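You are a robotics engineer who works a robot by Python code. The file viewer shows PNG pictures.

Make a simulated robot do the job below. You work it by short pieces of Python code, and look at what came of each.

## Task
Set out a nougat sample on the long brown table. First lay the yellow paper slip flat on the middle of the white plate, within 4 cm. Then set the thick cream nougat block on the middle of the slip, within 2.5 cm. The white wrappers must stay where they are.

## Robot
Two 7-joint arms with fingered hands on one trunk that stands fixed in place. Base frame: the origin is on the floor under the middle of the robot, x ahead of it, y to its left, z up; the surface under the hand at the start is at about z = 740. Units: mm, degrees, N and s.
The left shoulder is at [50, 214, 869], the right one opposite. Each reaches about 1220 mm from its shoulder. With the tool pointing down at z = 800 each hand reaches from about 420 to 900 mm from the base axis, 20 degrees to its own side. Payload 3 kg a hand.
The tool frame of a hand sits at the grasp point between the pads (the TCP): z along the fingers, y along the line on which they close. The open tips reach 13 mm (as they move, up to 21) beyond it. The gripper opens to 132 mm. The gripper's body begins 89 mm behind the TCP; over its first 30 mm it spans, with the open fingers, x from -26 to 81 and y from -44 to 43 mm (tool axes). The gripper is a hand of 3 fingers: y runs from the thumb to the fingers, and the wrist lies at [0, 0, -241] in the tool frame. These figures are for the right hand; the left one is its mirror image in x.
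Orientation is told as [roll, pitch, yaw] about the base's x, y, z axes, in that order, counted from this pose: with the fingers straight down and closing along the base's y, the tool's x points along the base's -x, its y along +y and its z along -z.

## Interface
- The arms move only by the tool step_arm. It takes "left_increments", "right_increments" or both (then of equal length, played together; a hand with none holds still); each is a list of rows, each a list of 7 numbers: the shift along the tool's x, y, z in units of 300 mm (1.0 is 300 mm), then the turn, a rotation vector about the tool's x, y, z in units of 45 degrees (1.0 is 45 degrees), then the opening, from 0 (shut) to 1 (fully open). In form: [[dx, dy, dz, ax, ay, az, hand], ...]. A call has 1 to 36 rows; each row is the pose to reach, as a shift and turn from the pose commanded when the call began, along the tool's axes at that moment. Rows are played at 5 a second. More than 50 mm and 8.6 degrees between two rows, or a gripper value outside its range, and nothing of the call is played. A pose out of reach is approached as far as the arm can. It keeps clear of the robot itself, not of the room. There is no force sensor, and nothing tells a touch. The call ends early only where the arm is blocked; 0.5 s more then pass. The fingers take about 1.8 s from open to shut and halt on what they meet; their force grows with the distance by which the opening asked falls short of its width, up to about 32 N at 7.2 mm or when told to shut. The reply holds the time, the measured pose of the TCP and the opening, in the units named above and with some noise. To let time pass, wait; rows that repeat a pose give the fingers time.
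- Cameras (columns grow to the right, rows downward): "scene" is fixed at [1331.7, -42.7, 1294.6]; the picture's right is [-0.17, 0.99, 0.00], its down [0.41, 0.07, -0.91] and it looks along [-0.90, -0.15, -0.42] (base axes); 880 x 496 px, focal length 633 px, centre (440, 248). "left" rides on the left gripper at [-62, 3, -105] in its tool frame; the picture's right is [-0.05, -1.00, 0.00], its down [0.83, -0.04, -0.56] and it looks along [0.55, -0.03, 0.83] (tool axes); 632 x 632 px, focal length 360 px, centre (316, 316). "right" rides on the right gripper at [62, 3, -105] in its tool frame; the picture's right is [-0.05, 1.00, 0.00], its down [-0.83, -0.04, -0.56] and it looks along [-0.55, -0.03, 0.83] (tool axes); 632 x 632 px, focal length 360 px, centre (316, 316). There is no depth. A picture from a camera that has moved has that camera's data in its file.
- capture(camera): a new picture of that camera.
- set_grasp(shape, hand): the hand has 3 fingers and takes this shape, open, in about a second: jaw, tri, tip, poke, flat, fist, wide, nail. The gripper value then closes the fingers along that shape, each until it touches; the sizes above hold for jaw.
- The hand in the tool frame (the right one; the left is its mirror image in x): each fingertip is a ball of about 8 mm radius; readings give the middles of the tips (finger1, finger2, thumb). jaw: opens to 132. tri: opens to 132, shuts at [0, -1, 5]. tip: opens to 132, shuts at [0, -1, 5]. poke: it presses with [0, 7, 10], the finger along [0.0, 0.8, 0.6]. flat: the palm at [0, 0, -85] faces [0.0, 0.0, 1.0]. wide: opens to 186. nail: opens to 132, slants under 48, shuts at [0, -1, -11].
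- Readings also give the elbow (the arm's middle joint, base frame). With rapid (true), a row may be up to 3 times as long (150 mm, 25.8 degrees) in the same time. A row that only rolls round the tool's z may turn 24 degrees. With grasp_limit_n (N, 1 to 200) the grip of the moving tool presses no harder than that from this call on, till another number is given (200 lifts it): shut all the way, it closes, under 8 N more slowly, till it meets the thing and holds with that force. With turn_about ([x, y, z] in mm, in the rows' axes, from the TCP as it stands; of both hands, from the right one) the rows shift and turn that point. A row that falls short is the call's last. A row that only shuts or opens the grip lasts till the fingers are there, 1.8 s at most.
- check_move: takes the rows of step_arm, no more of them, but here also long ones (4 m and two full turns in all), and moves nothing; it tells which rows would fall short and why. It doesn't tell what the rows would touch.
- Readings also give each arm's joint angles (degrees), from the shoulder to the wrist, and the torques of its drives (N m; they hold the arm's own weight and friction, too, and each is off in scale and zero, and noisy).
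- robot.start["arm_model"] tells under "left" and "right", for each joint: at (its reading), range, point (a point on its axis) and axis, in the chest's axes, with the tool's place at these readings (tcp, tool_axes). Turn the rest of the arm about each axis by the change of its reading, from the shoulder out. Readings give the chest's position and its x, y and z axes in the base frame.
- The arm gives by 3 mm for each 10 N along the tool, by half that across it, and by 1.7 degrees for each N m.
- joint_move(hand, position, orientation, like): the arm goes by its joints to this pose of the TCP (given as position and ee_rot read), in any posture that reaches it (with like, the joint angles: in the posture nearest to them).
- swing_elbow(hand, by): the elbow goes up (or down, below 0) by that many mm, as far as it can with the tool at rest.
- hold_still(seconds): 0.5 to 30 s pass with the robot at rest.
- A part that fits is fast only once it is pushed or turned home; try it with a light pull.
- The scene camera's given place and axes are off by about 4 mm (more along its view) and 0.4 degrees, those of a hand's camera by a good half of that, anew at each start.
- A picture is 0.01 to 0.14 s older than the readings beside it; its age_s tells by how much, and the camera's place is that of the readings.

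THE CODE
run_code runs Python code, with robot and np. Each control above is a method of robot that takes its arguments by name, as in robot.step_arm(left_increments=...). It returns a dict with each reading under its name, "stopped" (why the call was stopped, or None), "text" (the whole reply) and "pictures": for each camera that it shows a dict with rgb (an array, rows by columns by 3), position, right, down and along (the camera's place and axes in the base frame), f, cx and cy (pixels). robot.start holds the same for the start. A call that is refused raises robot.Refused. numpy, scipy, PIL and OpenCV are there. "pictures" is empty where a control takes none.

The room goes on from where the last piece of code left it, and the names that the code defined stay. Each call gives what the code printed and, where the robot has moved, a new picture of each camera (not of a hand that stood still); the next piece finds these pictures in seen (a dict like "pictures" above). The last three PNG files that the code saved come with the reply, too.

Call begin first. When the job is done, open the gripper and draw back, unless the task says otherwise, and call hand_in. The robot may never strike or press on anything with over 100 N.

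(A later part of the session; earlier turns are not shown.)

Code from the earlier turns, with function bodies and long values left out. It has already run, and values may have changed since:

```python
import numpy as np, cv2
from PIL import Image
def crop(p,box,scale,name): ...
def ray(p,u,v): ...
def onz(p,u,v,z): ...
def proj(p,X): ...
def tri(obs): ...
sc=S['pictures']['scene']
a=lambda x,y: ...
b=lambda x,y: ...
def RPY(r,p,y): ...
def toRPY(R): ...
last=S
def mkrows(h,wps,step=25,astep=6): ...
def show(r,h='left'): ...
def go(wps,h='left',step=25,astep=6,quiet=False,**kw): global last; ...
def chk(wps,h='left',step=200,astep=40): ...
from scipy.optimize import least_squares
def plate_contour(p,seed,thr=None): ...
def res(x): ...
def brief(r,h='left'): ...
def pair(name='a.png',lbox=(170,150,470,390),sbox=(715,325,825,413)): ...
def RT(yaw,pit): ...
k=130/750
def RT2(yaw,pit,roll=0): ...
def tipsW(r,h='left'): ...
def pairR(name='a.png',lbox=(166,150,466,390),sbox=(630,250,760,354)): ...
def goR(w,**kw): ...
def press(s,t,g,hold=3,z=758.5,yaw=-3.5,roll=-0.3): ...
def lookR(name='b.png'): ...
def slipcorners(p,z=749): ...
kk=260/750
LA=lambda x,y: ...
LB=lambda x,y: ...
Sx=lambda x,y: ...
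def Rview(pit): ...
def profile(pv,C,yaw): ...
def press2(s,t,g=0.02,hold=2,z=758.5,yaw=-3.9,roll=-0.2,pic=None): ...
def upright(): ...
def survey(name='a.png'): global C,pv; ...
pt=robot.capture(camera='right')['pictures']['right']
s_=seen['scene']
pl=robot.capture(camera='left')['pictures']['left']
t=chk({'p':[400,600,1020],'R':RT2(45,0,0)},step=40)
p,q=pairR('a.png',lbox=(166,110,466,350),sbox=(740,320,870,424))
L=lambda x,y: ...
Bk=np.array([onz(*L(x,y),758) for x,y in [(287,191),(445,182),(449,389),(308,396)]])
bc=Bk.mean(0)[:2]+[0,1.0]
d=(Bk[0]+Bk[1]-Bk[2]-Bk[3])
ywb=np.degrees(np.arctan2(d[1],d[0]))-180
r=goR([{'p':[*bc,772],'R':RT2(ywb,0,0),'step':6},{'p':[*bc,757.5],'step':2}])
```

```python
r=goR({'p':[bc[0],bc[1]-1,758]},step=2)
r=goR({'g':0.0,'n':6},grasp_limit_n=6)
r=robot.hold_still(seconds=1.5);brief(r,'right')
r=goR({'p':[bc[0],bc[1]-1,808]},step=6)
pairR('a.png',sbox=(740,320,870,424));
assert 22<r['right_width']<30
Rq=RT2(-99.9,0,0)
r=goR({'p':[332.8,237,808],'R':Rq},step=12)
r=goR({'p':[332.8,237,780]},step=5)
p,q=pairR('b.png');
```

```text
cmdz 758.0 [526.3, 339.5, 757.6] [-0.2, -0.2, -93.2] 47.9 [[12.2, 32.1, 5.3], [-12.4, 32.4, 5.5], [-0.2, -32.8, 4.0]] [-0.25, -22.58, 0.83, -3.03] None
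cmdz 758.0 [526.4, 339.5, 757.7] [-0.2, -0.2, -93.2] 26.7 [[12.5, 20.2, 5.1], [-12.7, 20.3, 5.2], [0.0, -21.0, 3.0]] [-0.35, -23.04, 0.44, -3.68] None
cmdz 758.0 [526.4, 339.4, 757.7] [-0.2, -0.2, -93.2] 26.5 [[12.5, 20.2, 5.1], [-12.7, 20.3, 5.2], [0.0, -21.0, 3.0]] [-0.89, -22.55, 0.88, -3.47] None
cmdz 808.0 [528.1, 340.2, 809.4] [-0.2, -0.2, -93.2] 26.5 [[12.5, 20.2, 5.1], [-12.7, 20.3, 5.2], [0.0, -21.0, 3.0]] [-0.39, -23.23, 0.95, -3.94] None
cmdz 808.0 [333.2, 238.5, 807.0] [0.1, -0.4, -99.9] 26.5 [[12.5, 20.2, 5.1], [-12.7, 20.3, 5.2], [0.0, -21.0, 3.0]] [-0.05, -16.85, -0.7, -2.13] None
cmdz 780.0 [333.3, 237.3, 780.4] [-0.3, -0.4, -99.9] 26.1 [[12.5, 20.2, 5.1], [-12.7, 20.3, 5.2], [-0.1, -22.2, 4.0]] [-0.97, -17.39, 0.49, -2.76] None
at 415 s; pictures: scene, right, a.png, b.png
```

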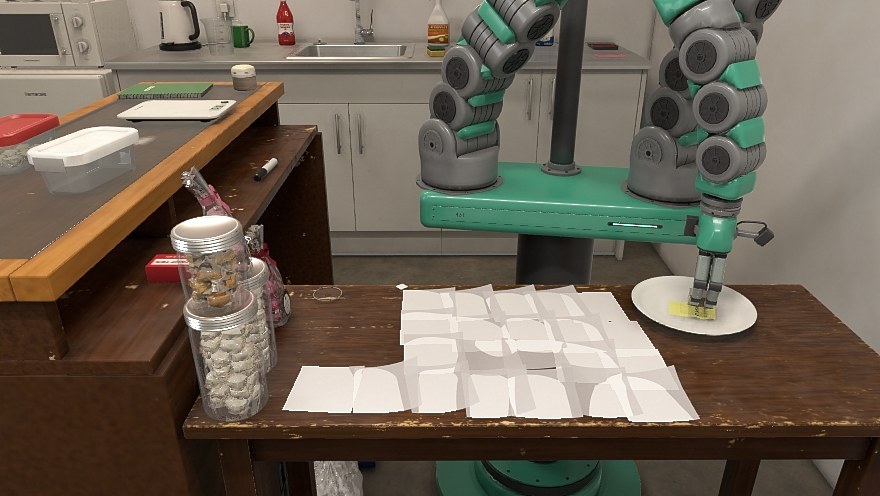

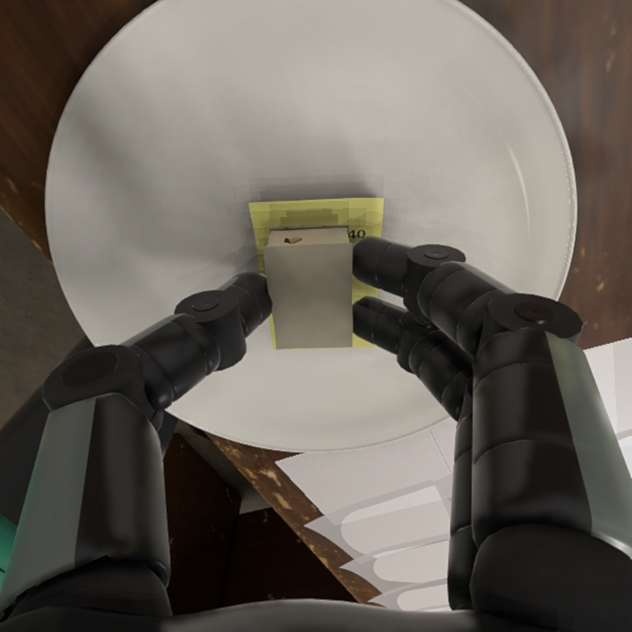

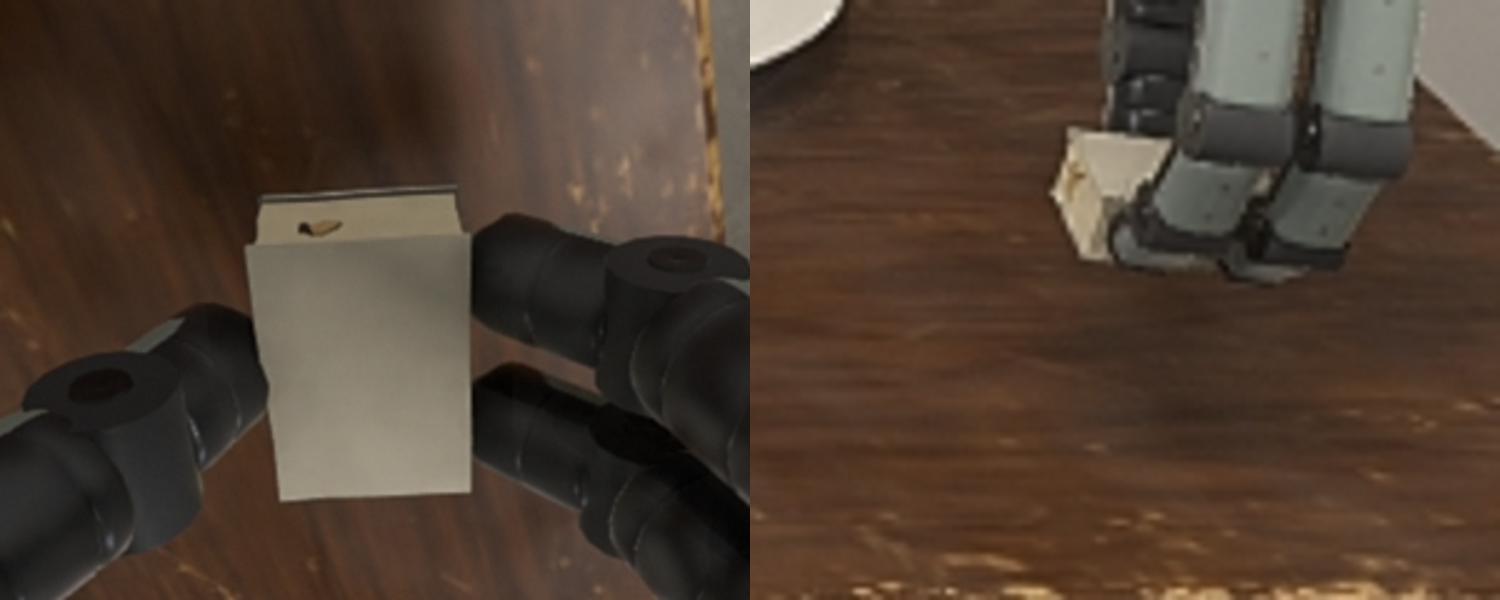

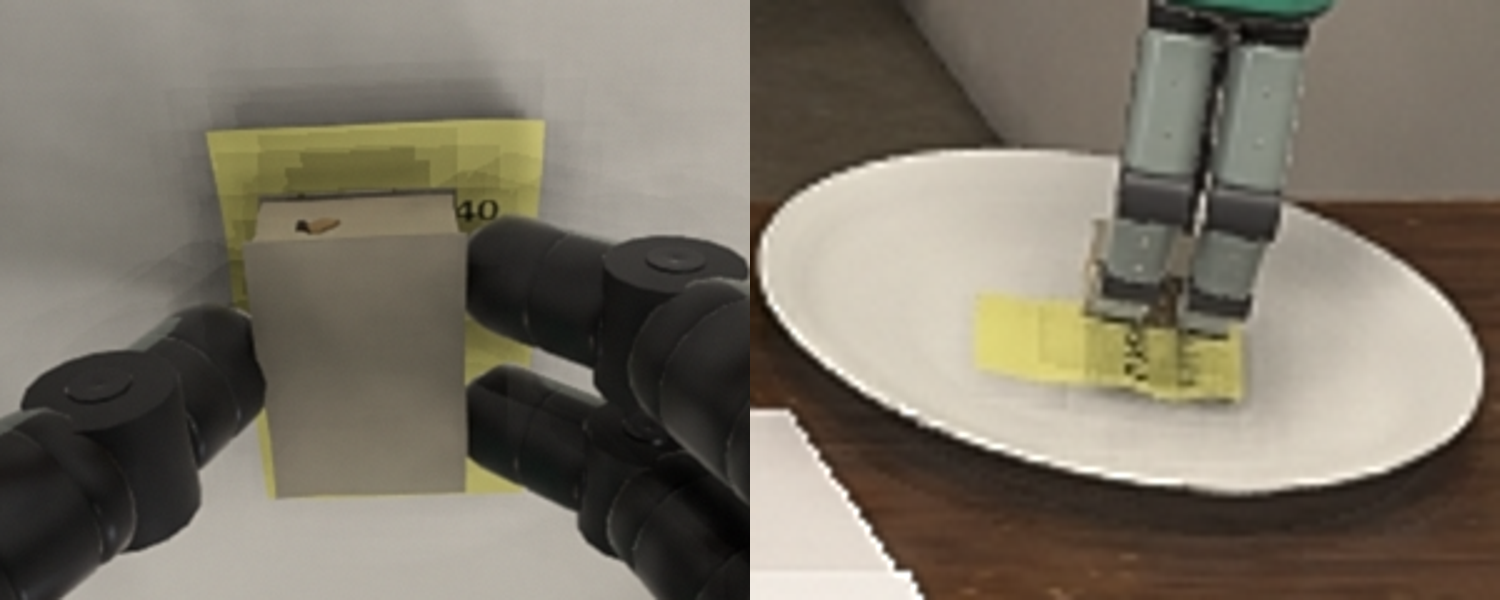

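```python
r=goR({'p':[335,236.6,770]},step=2.5)
for z in (767,765.5,764.3):
    r=goR({'p':[335,236.6,z]},step=1)
r=robot.hold_still(seconds=0.8);brief(r,'right')
pairR('c.png')
r=goR([{'g':0.2,'n':2},{'g':0.36,'n':8}])
r=robot.hold_still(seconds=1);brief(r,'right')
r=goR({'p':[335,236.6,805]},step=5)
r=goR({'p':[332,229.5,815],'g':0.7,'n':5})
pA,qA=pairR('a.png',lbox=(186,110,446,318))
r=goR({'p':[332,229.5,815],'R':RT2(-10,0,0)},astep=6)
pB,qB=pairR('b.png',lbox=(186,110,446,318))
```

```text
cmdz 770.0 [335.6, 236.2, 768.6] [-0.3, -0.3, -100.0] 26.1 [[12.5, 20.2, 5.1], [-12.7, 20.3, 5.2], [-0.1, -22.2, 4.0]] [-0.59, -18.8, 0.27, -2.25] None
cmdz 767.0 [335.4, 238.3, 767.2] [-0.3, -0.3, -100.0] 25.9 [[12.5, 20.2, 5.1], [-12.7, 20.3, 5.2], [-0.1, -22.2, 4.0]] [-0.81, -18.12, 0.8, -2.41] None
cmdz 765.5 [335.4, 237.9, 764.6] [-0.3, -0.3, -100.0] 25.9 [[12.5, 20.2, 5.1], [-12.7, 20.3, 5.2], [-0.1, -22.2, 4.0]] [-0.82, -17.31, 0.49, -1.91] None
cmdz 764.3 [334.8, 237.3, 763.6] [-0.2, -0.3, -100.0] 25.9 [[12.5, 20.2, 5.1], [-12.7, 20.3, 5.2], [-0.1, -22.2, 4.0]] [-1.0, -15.82, 0.53, -1.28] None
cmdz 764.3 [334.8, 237.3, 763.6] [-0.3, -0.3, -100.0] 25.9 [[12.5, 20.2, 5.1], [-12.7, 20.3, 5.2], [-0.1, -22.2, 4.0]] [-0.77, -16.38, 0.53, -1.85] None
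cmdz 764.3 [334.8, 237.3, 763.4] [-0.3, -0.3, -100.0] 47.3 [[11.2, 30.7, 5.1], [-11.6, 30.4, 5.4], [-0.1, -32.5, 4.2]] [-0.71, -16.74, 0.81, -1.87] None
cmdz 764.3 [334.8, 237.3, 763.4] [-0.3, -0.3, -100.0] 47.4 [[11.9, 32.2, 4.5], [-12.2, 32.3, 4.6], [-0.1, -32.5, 4.2]] [-0.52, -18.06, 0.21, -1.95] None
cmdz 805.0 [335.2, 236.7, 805.2] [-0.2, -0.1, -99.9] 47.4 [[11.9, 32.2, 4.5], [-12.2, 32.3, 4.6], [-0.1, -32.5, 4.2]] [-0.2, -17.46, 0.39, -1.97] None
cmdz 815.0 [332.8, 229.9, 814.7] [-0.3, -0.2, -99.9] 86.3 [[12.8, 52.5, 4.5], [-12.4, 53.1, 6.1], [-0.8, -53.4, 4.7]] [-0.88, -16.13, 0.23, -1.54] None
cmdz 815.0 [333.2, 229.1, 814.3] [-0.2, -0.2, -9.7] 89.4 [[12.1, 53.4, 4.7], [-12.4, 54.0, 5.6], [-0.2, -54.7, 4.6]] [-0.67, -16.78, -2.72, -1.26] None
at 430 s; pictures: scene, right, c.png, a.png, b.png
```

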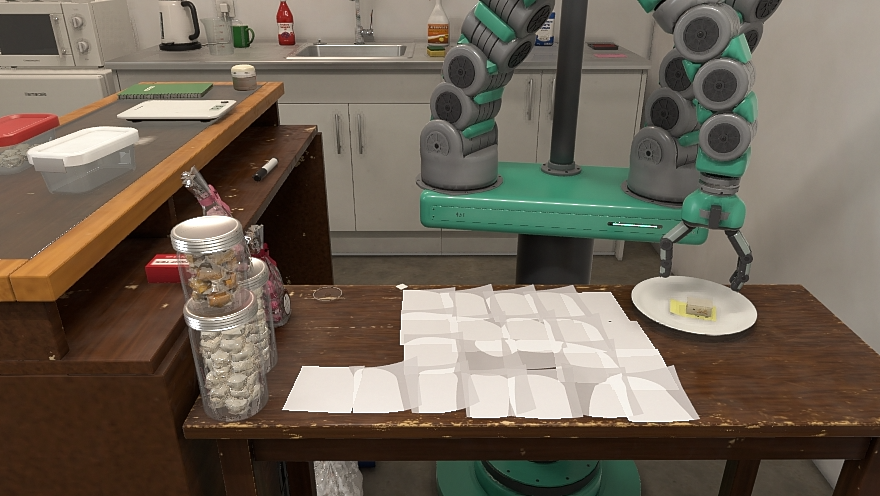

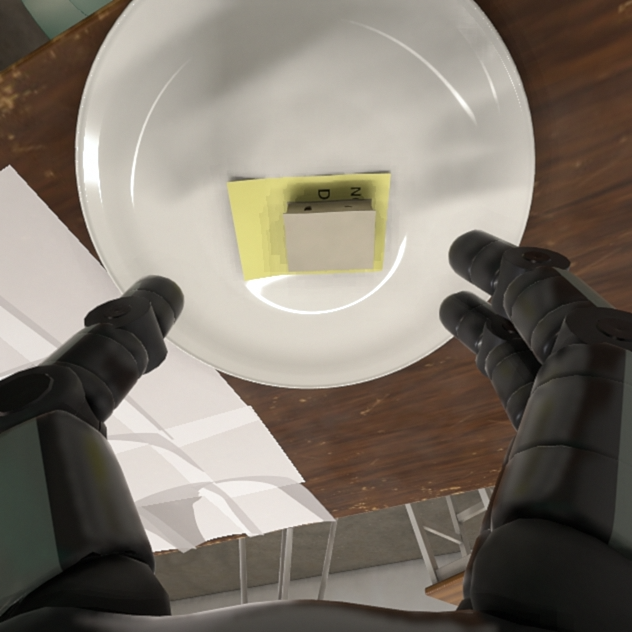

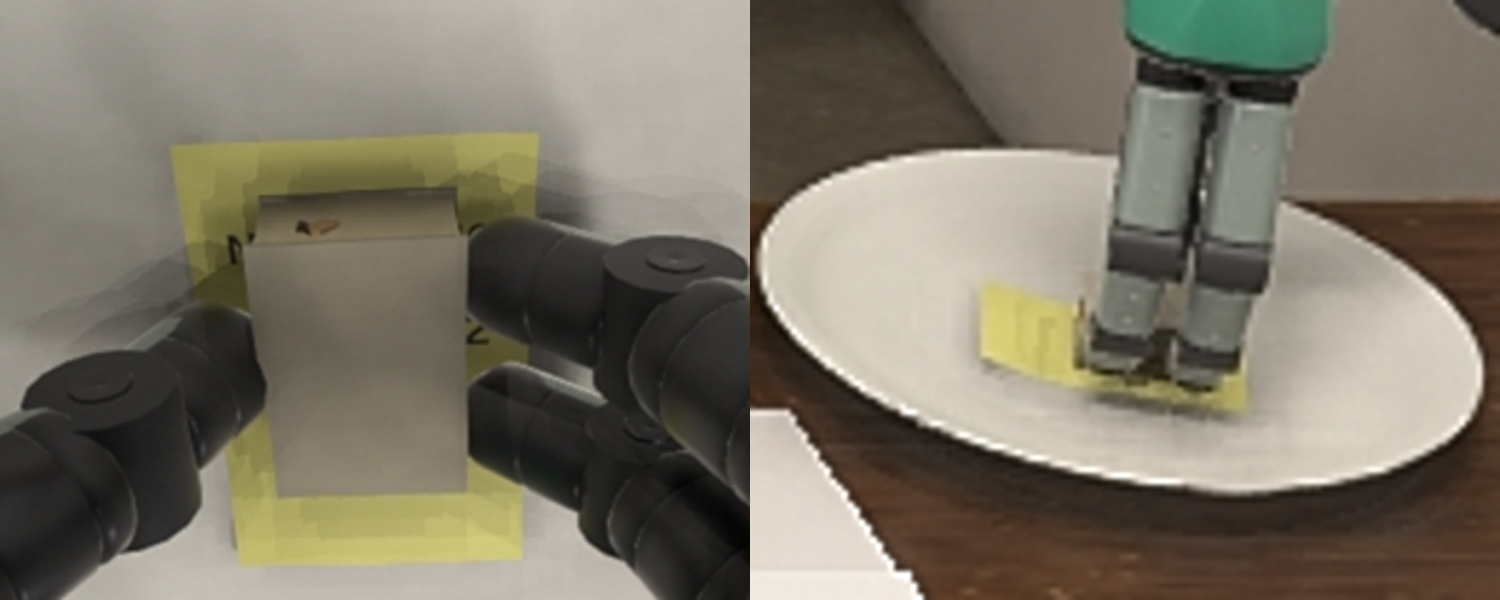

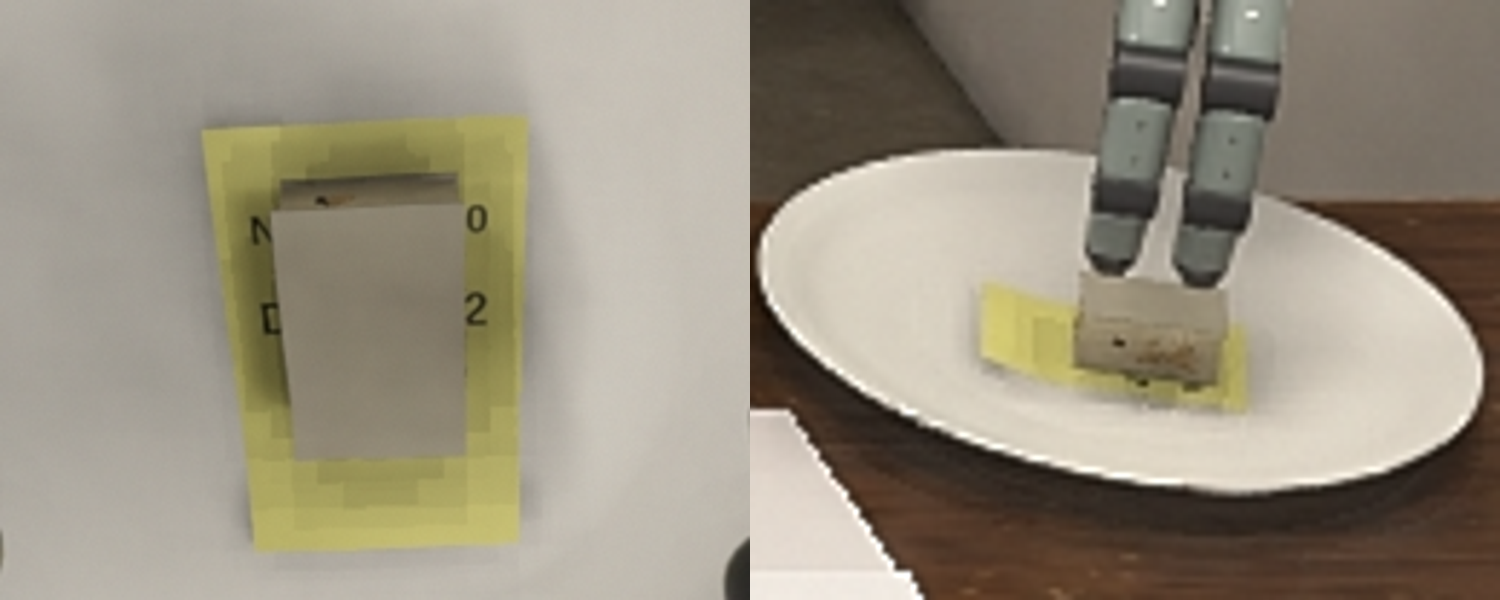

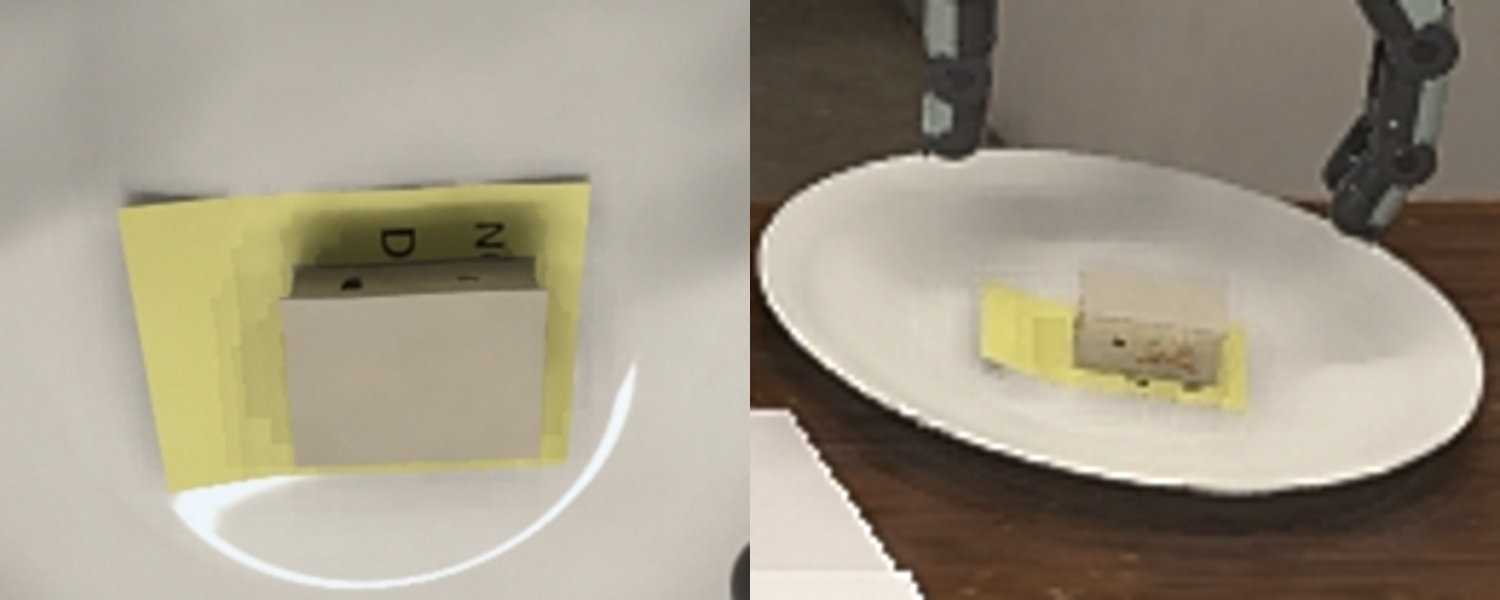

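```python
LA=lambda x,y:(pA,186+x*kk,110+y*kk)
LB=lambda x,y:(pB,186+x*kk,110+y*kk)
Sx=lambda x,y:(qB,630+(x-750)*k,250+y*k)
SL=[];BL=[]
for n,obs in [('near text',[LA(202,130),LB(590,183),Sx(1246,326)]),('far text',[LA(529,116),LB(567,463),Sx(1247,411)]),('far blank',[LA(518,542),LB(169,493),Sx(981,356)]),('near blank',[LA(256,551),LB(119,209),Sx(986,282)])]:
    X=tri(obs);SL.append(X[0]);print(n,X)
for n,obs in [('b1',[LA(271,211),LB(547,290),Sx(1227,285)]),('b2',[LA(463,204),LB(540,458),Sx(1226,331)]),('b3',[LA(466,456),LB(297,466),Sx(1080,316)]),('b4',[LA(295,460),LB(281,299),Sx(1082,271)])]:
    X=tri(obs);BL.append(X[0]);print(n,X)
print('slip',np.mean(SL,0),'block',np.mean(BL,0))
pts=[(133,3),(97,60),(80,115),(76,160),(85,225),(200,361),(260,383),(310,388),(370,380),(430,352),(526,220),(535,160),(528,100),(508,50),(476,5)]
P=np.array([onz(pB,u,v,758) for u,v in pts])
f=least_squares(lambda x:np.hypot(P[:,0]-x[0],P[:,1]-x[1])-x[2],[328,226,100]);print('plate',f.x,np.std(f.fun))
```

```text
near text (array([314.802, 268.422, 749.398]), [1.2, 1.2, 0.8])
far text (array([363.208, 258.98 , 747.653]), [1.0, 1.3, 0.9])
far blank (array([350.83 , 186.934, 751.517]), [1.4, 1.7, 1.0])
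near blank (array([301.988, 195.625, 750.435]), [1.4, 1.3, 0.7])
b1 (array([324.072, 258.215, 767.273]), [1.0, 1.0, 0.8])
b2 (array([350.944, 252.993, 766.574]), [1.3, 1.6, 1.3])
b3 (array([344.701, 213.597, 764.392]), [1.4, 1.6, 0.9])
b4 (array([317.087, 218.94 , 764.678]), [1.4, 1.4, 0.8])
slip [332.707 227.49  749.751] block [334.201 235.936 765.729]
plate [331.756 226.058 101.218] 0.48411961180804297
at 430 s; pictures: none, as the robot has not moved
```

```python
r=goR([{'p':[345,215,900],'g':1.0},{'p':[520,-120,1020],'R':RT2(-5,0,0)}],step=20,grasp_limit_n=200)
r=robot.hold_still(seconds=5)
q=robot.capture(camera='scene')['pictures']['scene']
pl=robot.capture(camera='left')['pictures']['left']
A=sc['rgb'][160:450,130:880];B_=q['rgb'][160:450,130:880]
D=np.clip(np.abs(cv2.GaussianBlur(A,(3,3),0).astype(int)-cv2.GaussianBlur(B_,(3,3),0).astype(int))*4,0,255).astype(np.uint8)
Image.fromarray(np.vstack([A,B_,D])).resize((1125,1305),Image.BICUBIC).save('a.png')
crop(pl,(375,330,535,455),6,'b.png')
crop(q,(620,260,770,345),7,'c.png')
```

```text
cmdz 1020.0 [520.1, -117.7, 1020.0] [0.1, 0.2, -4.9] 132.2 [[12.4, 73.8, 6.1], [-12.8, 74.1, 6.0], [0.3, -75.0, 4.4]] [0.07, -12.18, -6.33, -4.13] None
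at 441 s; pictures: scene, right, a.png, b.png, c.png
```

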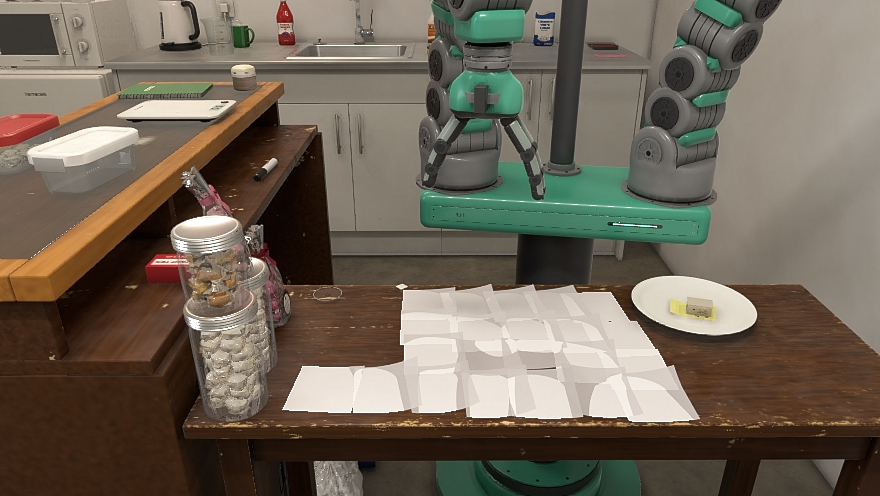

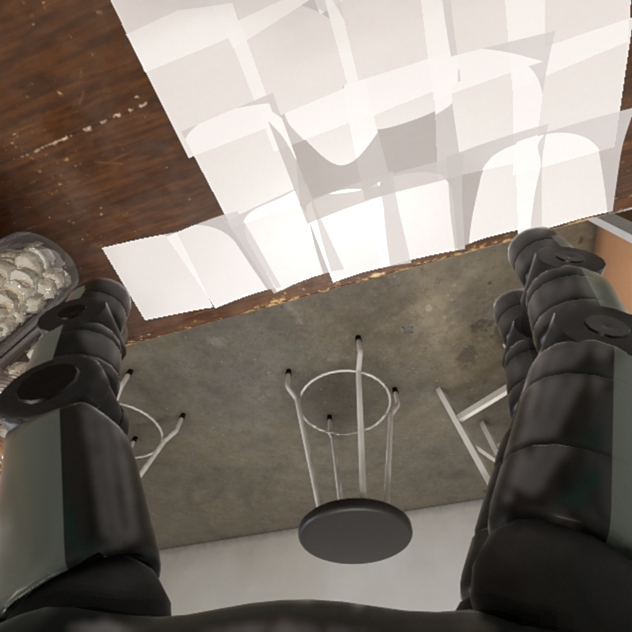

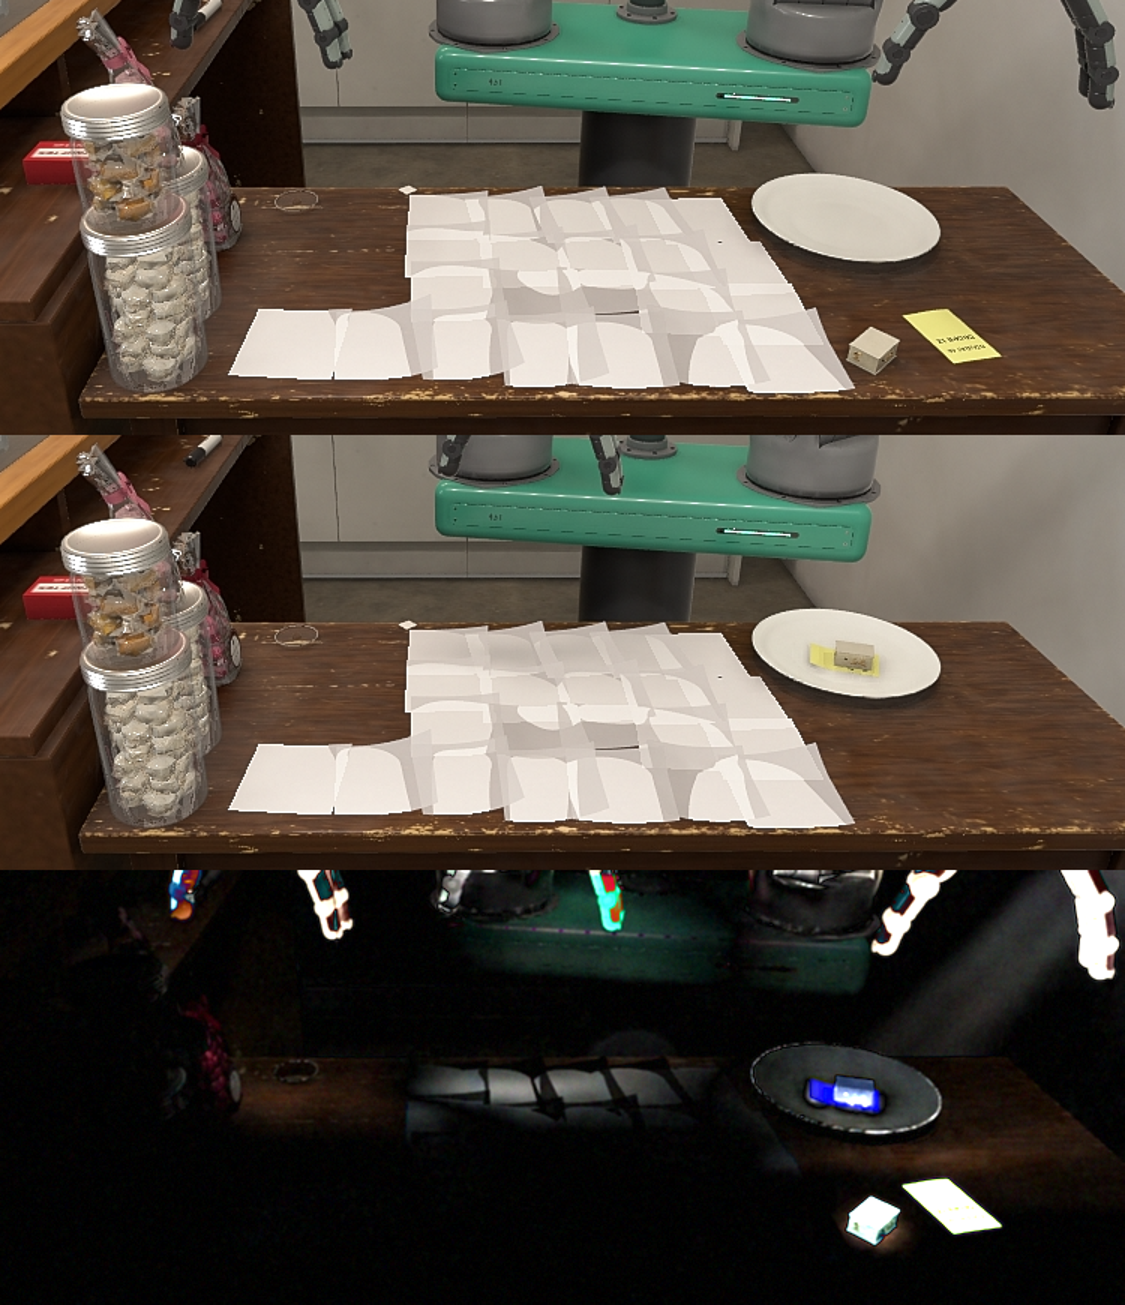

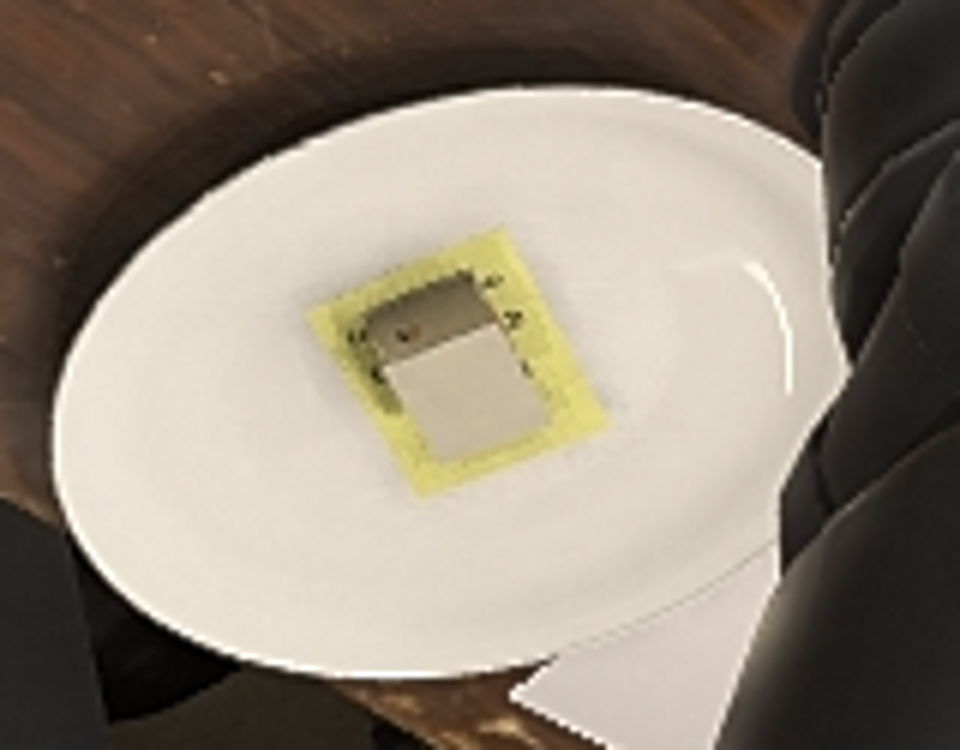

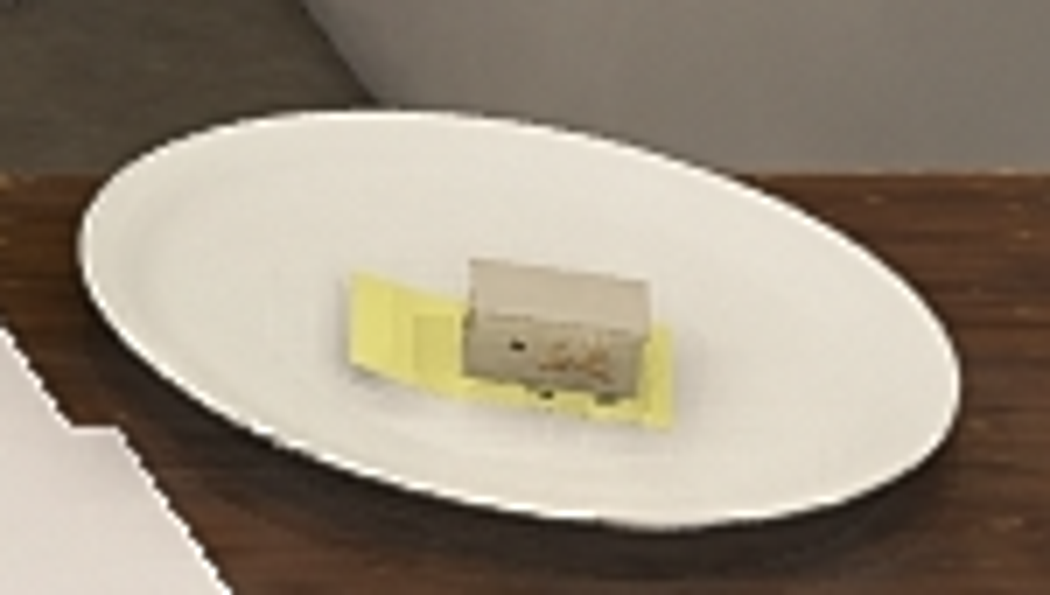

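Request:
hand_in()

```text
Handed in.
```

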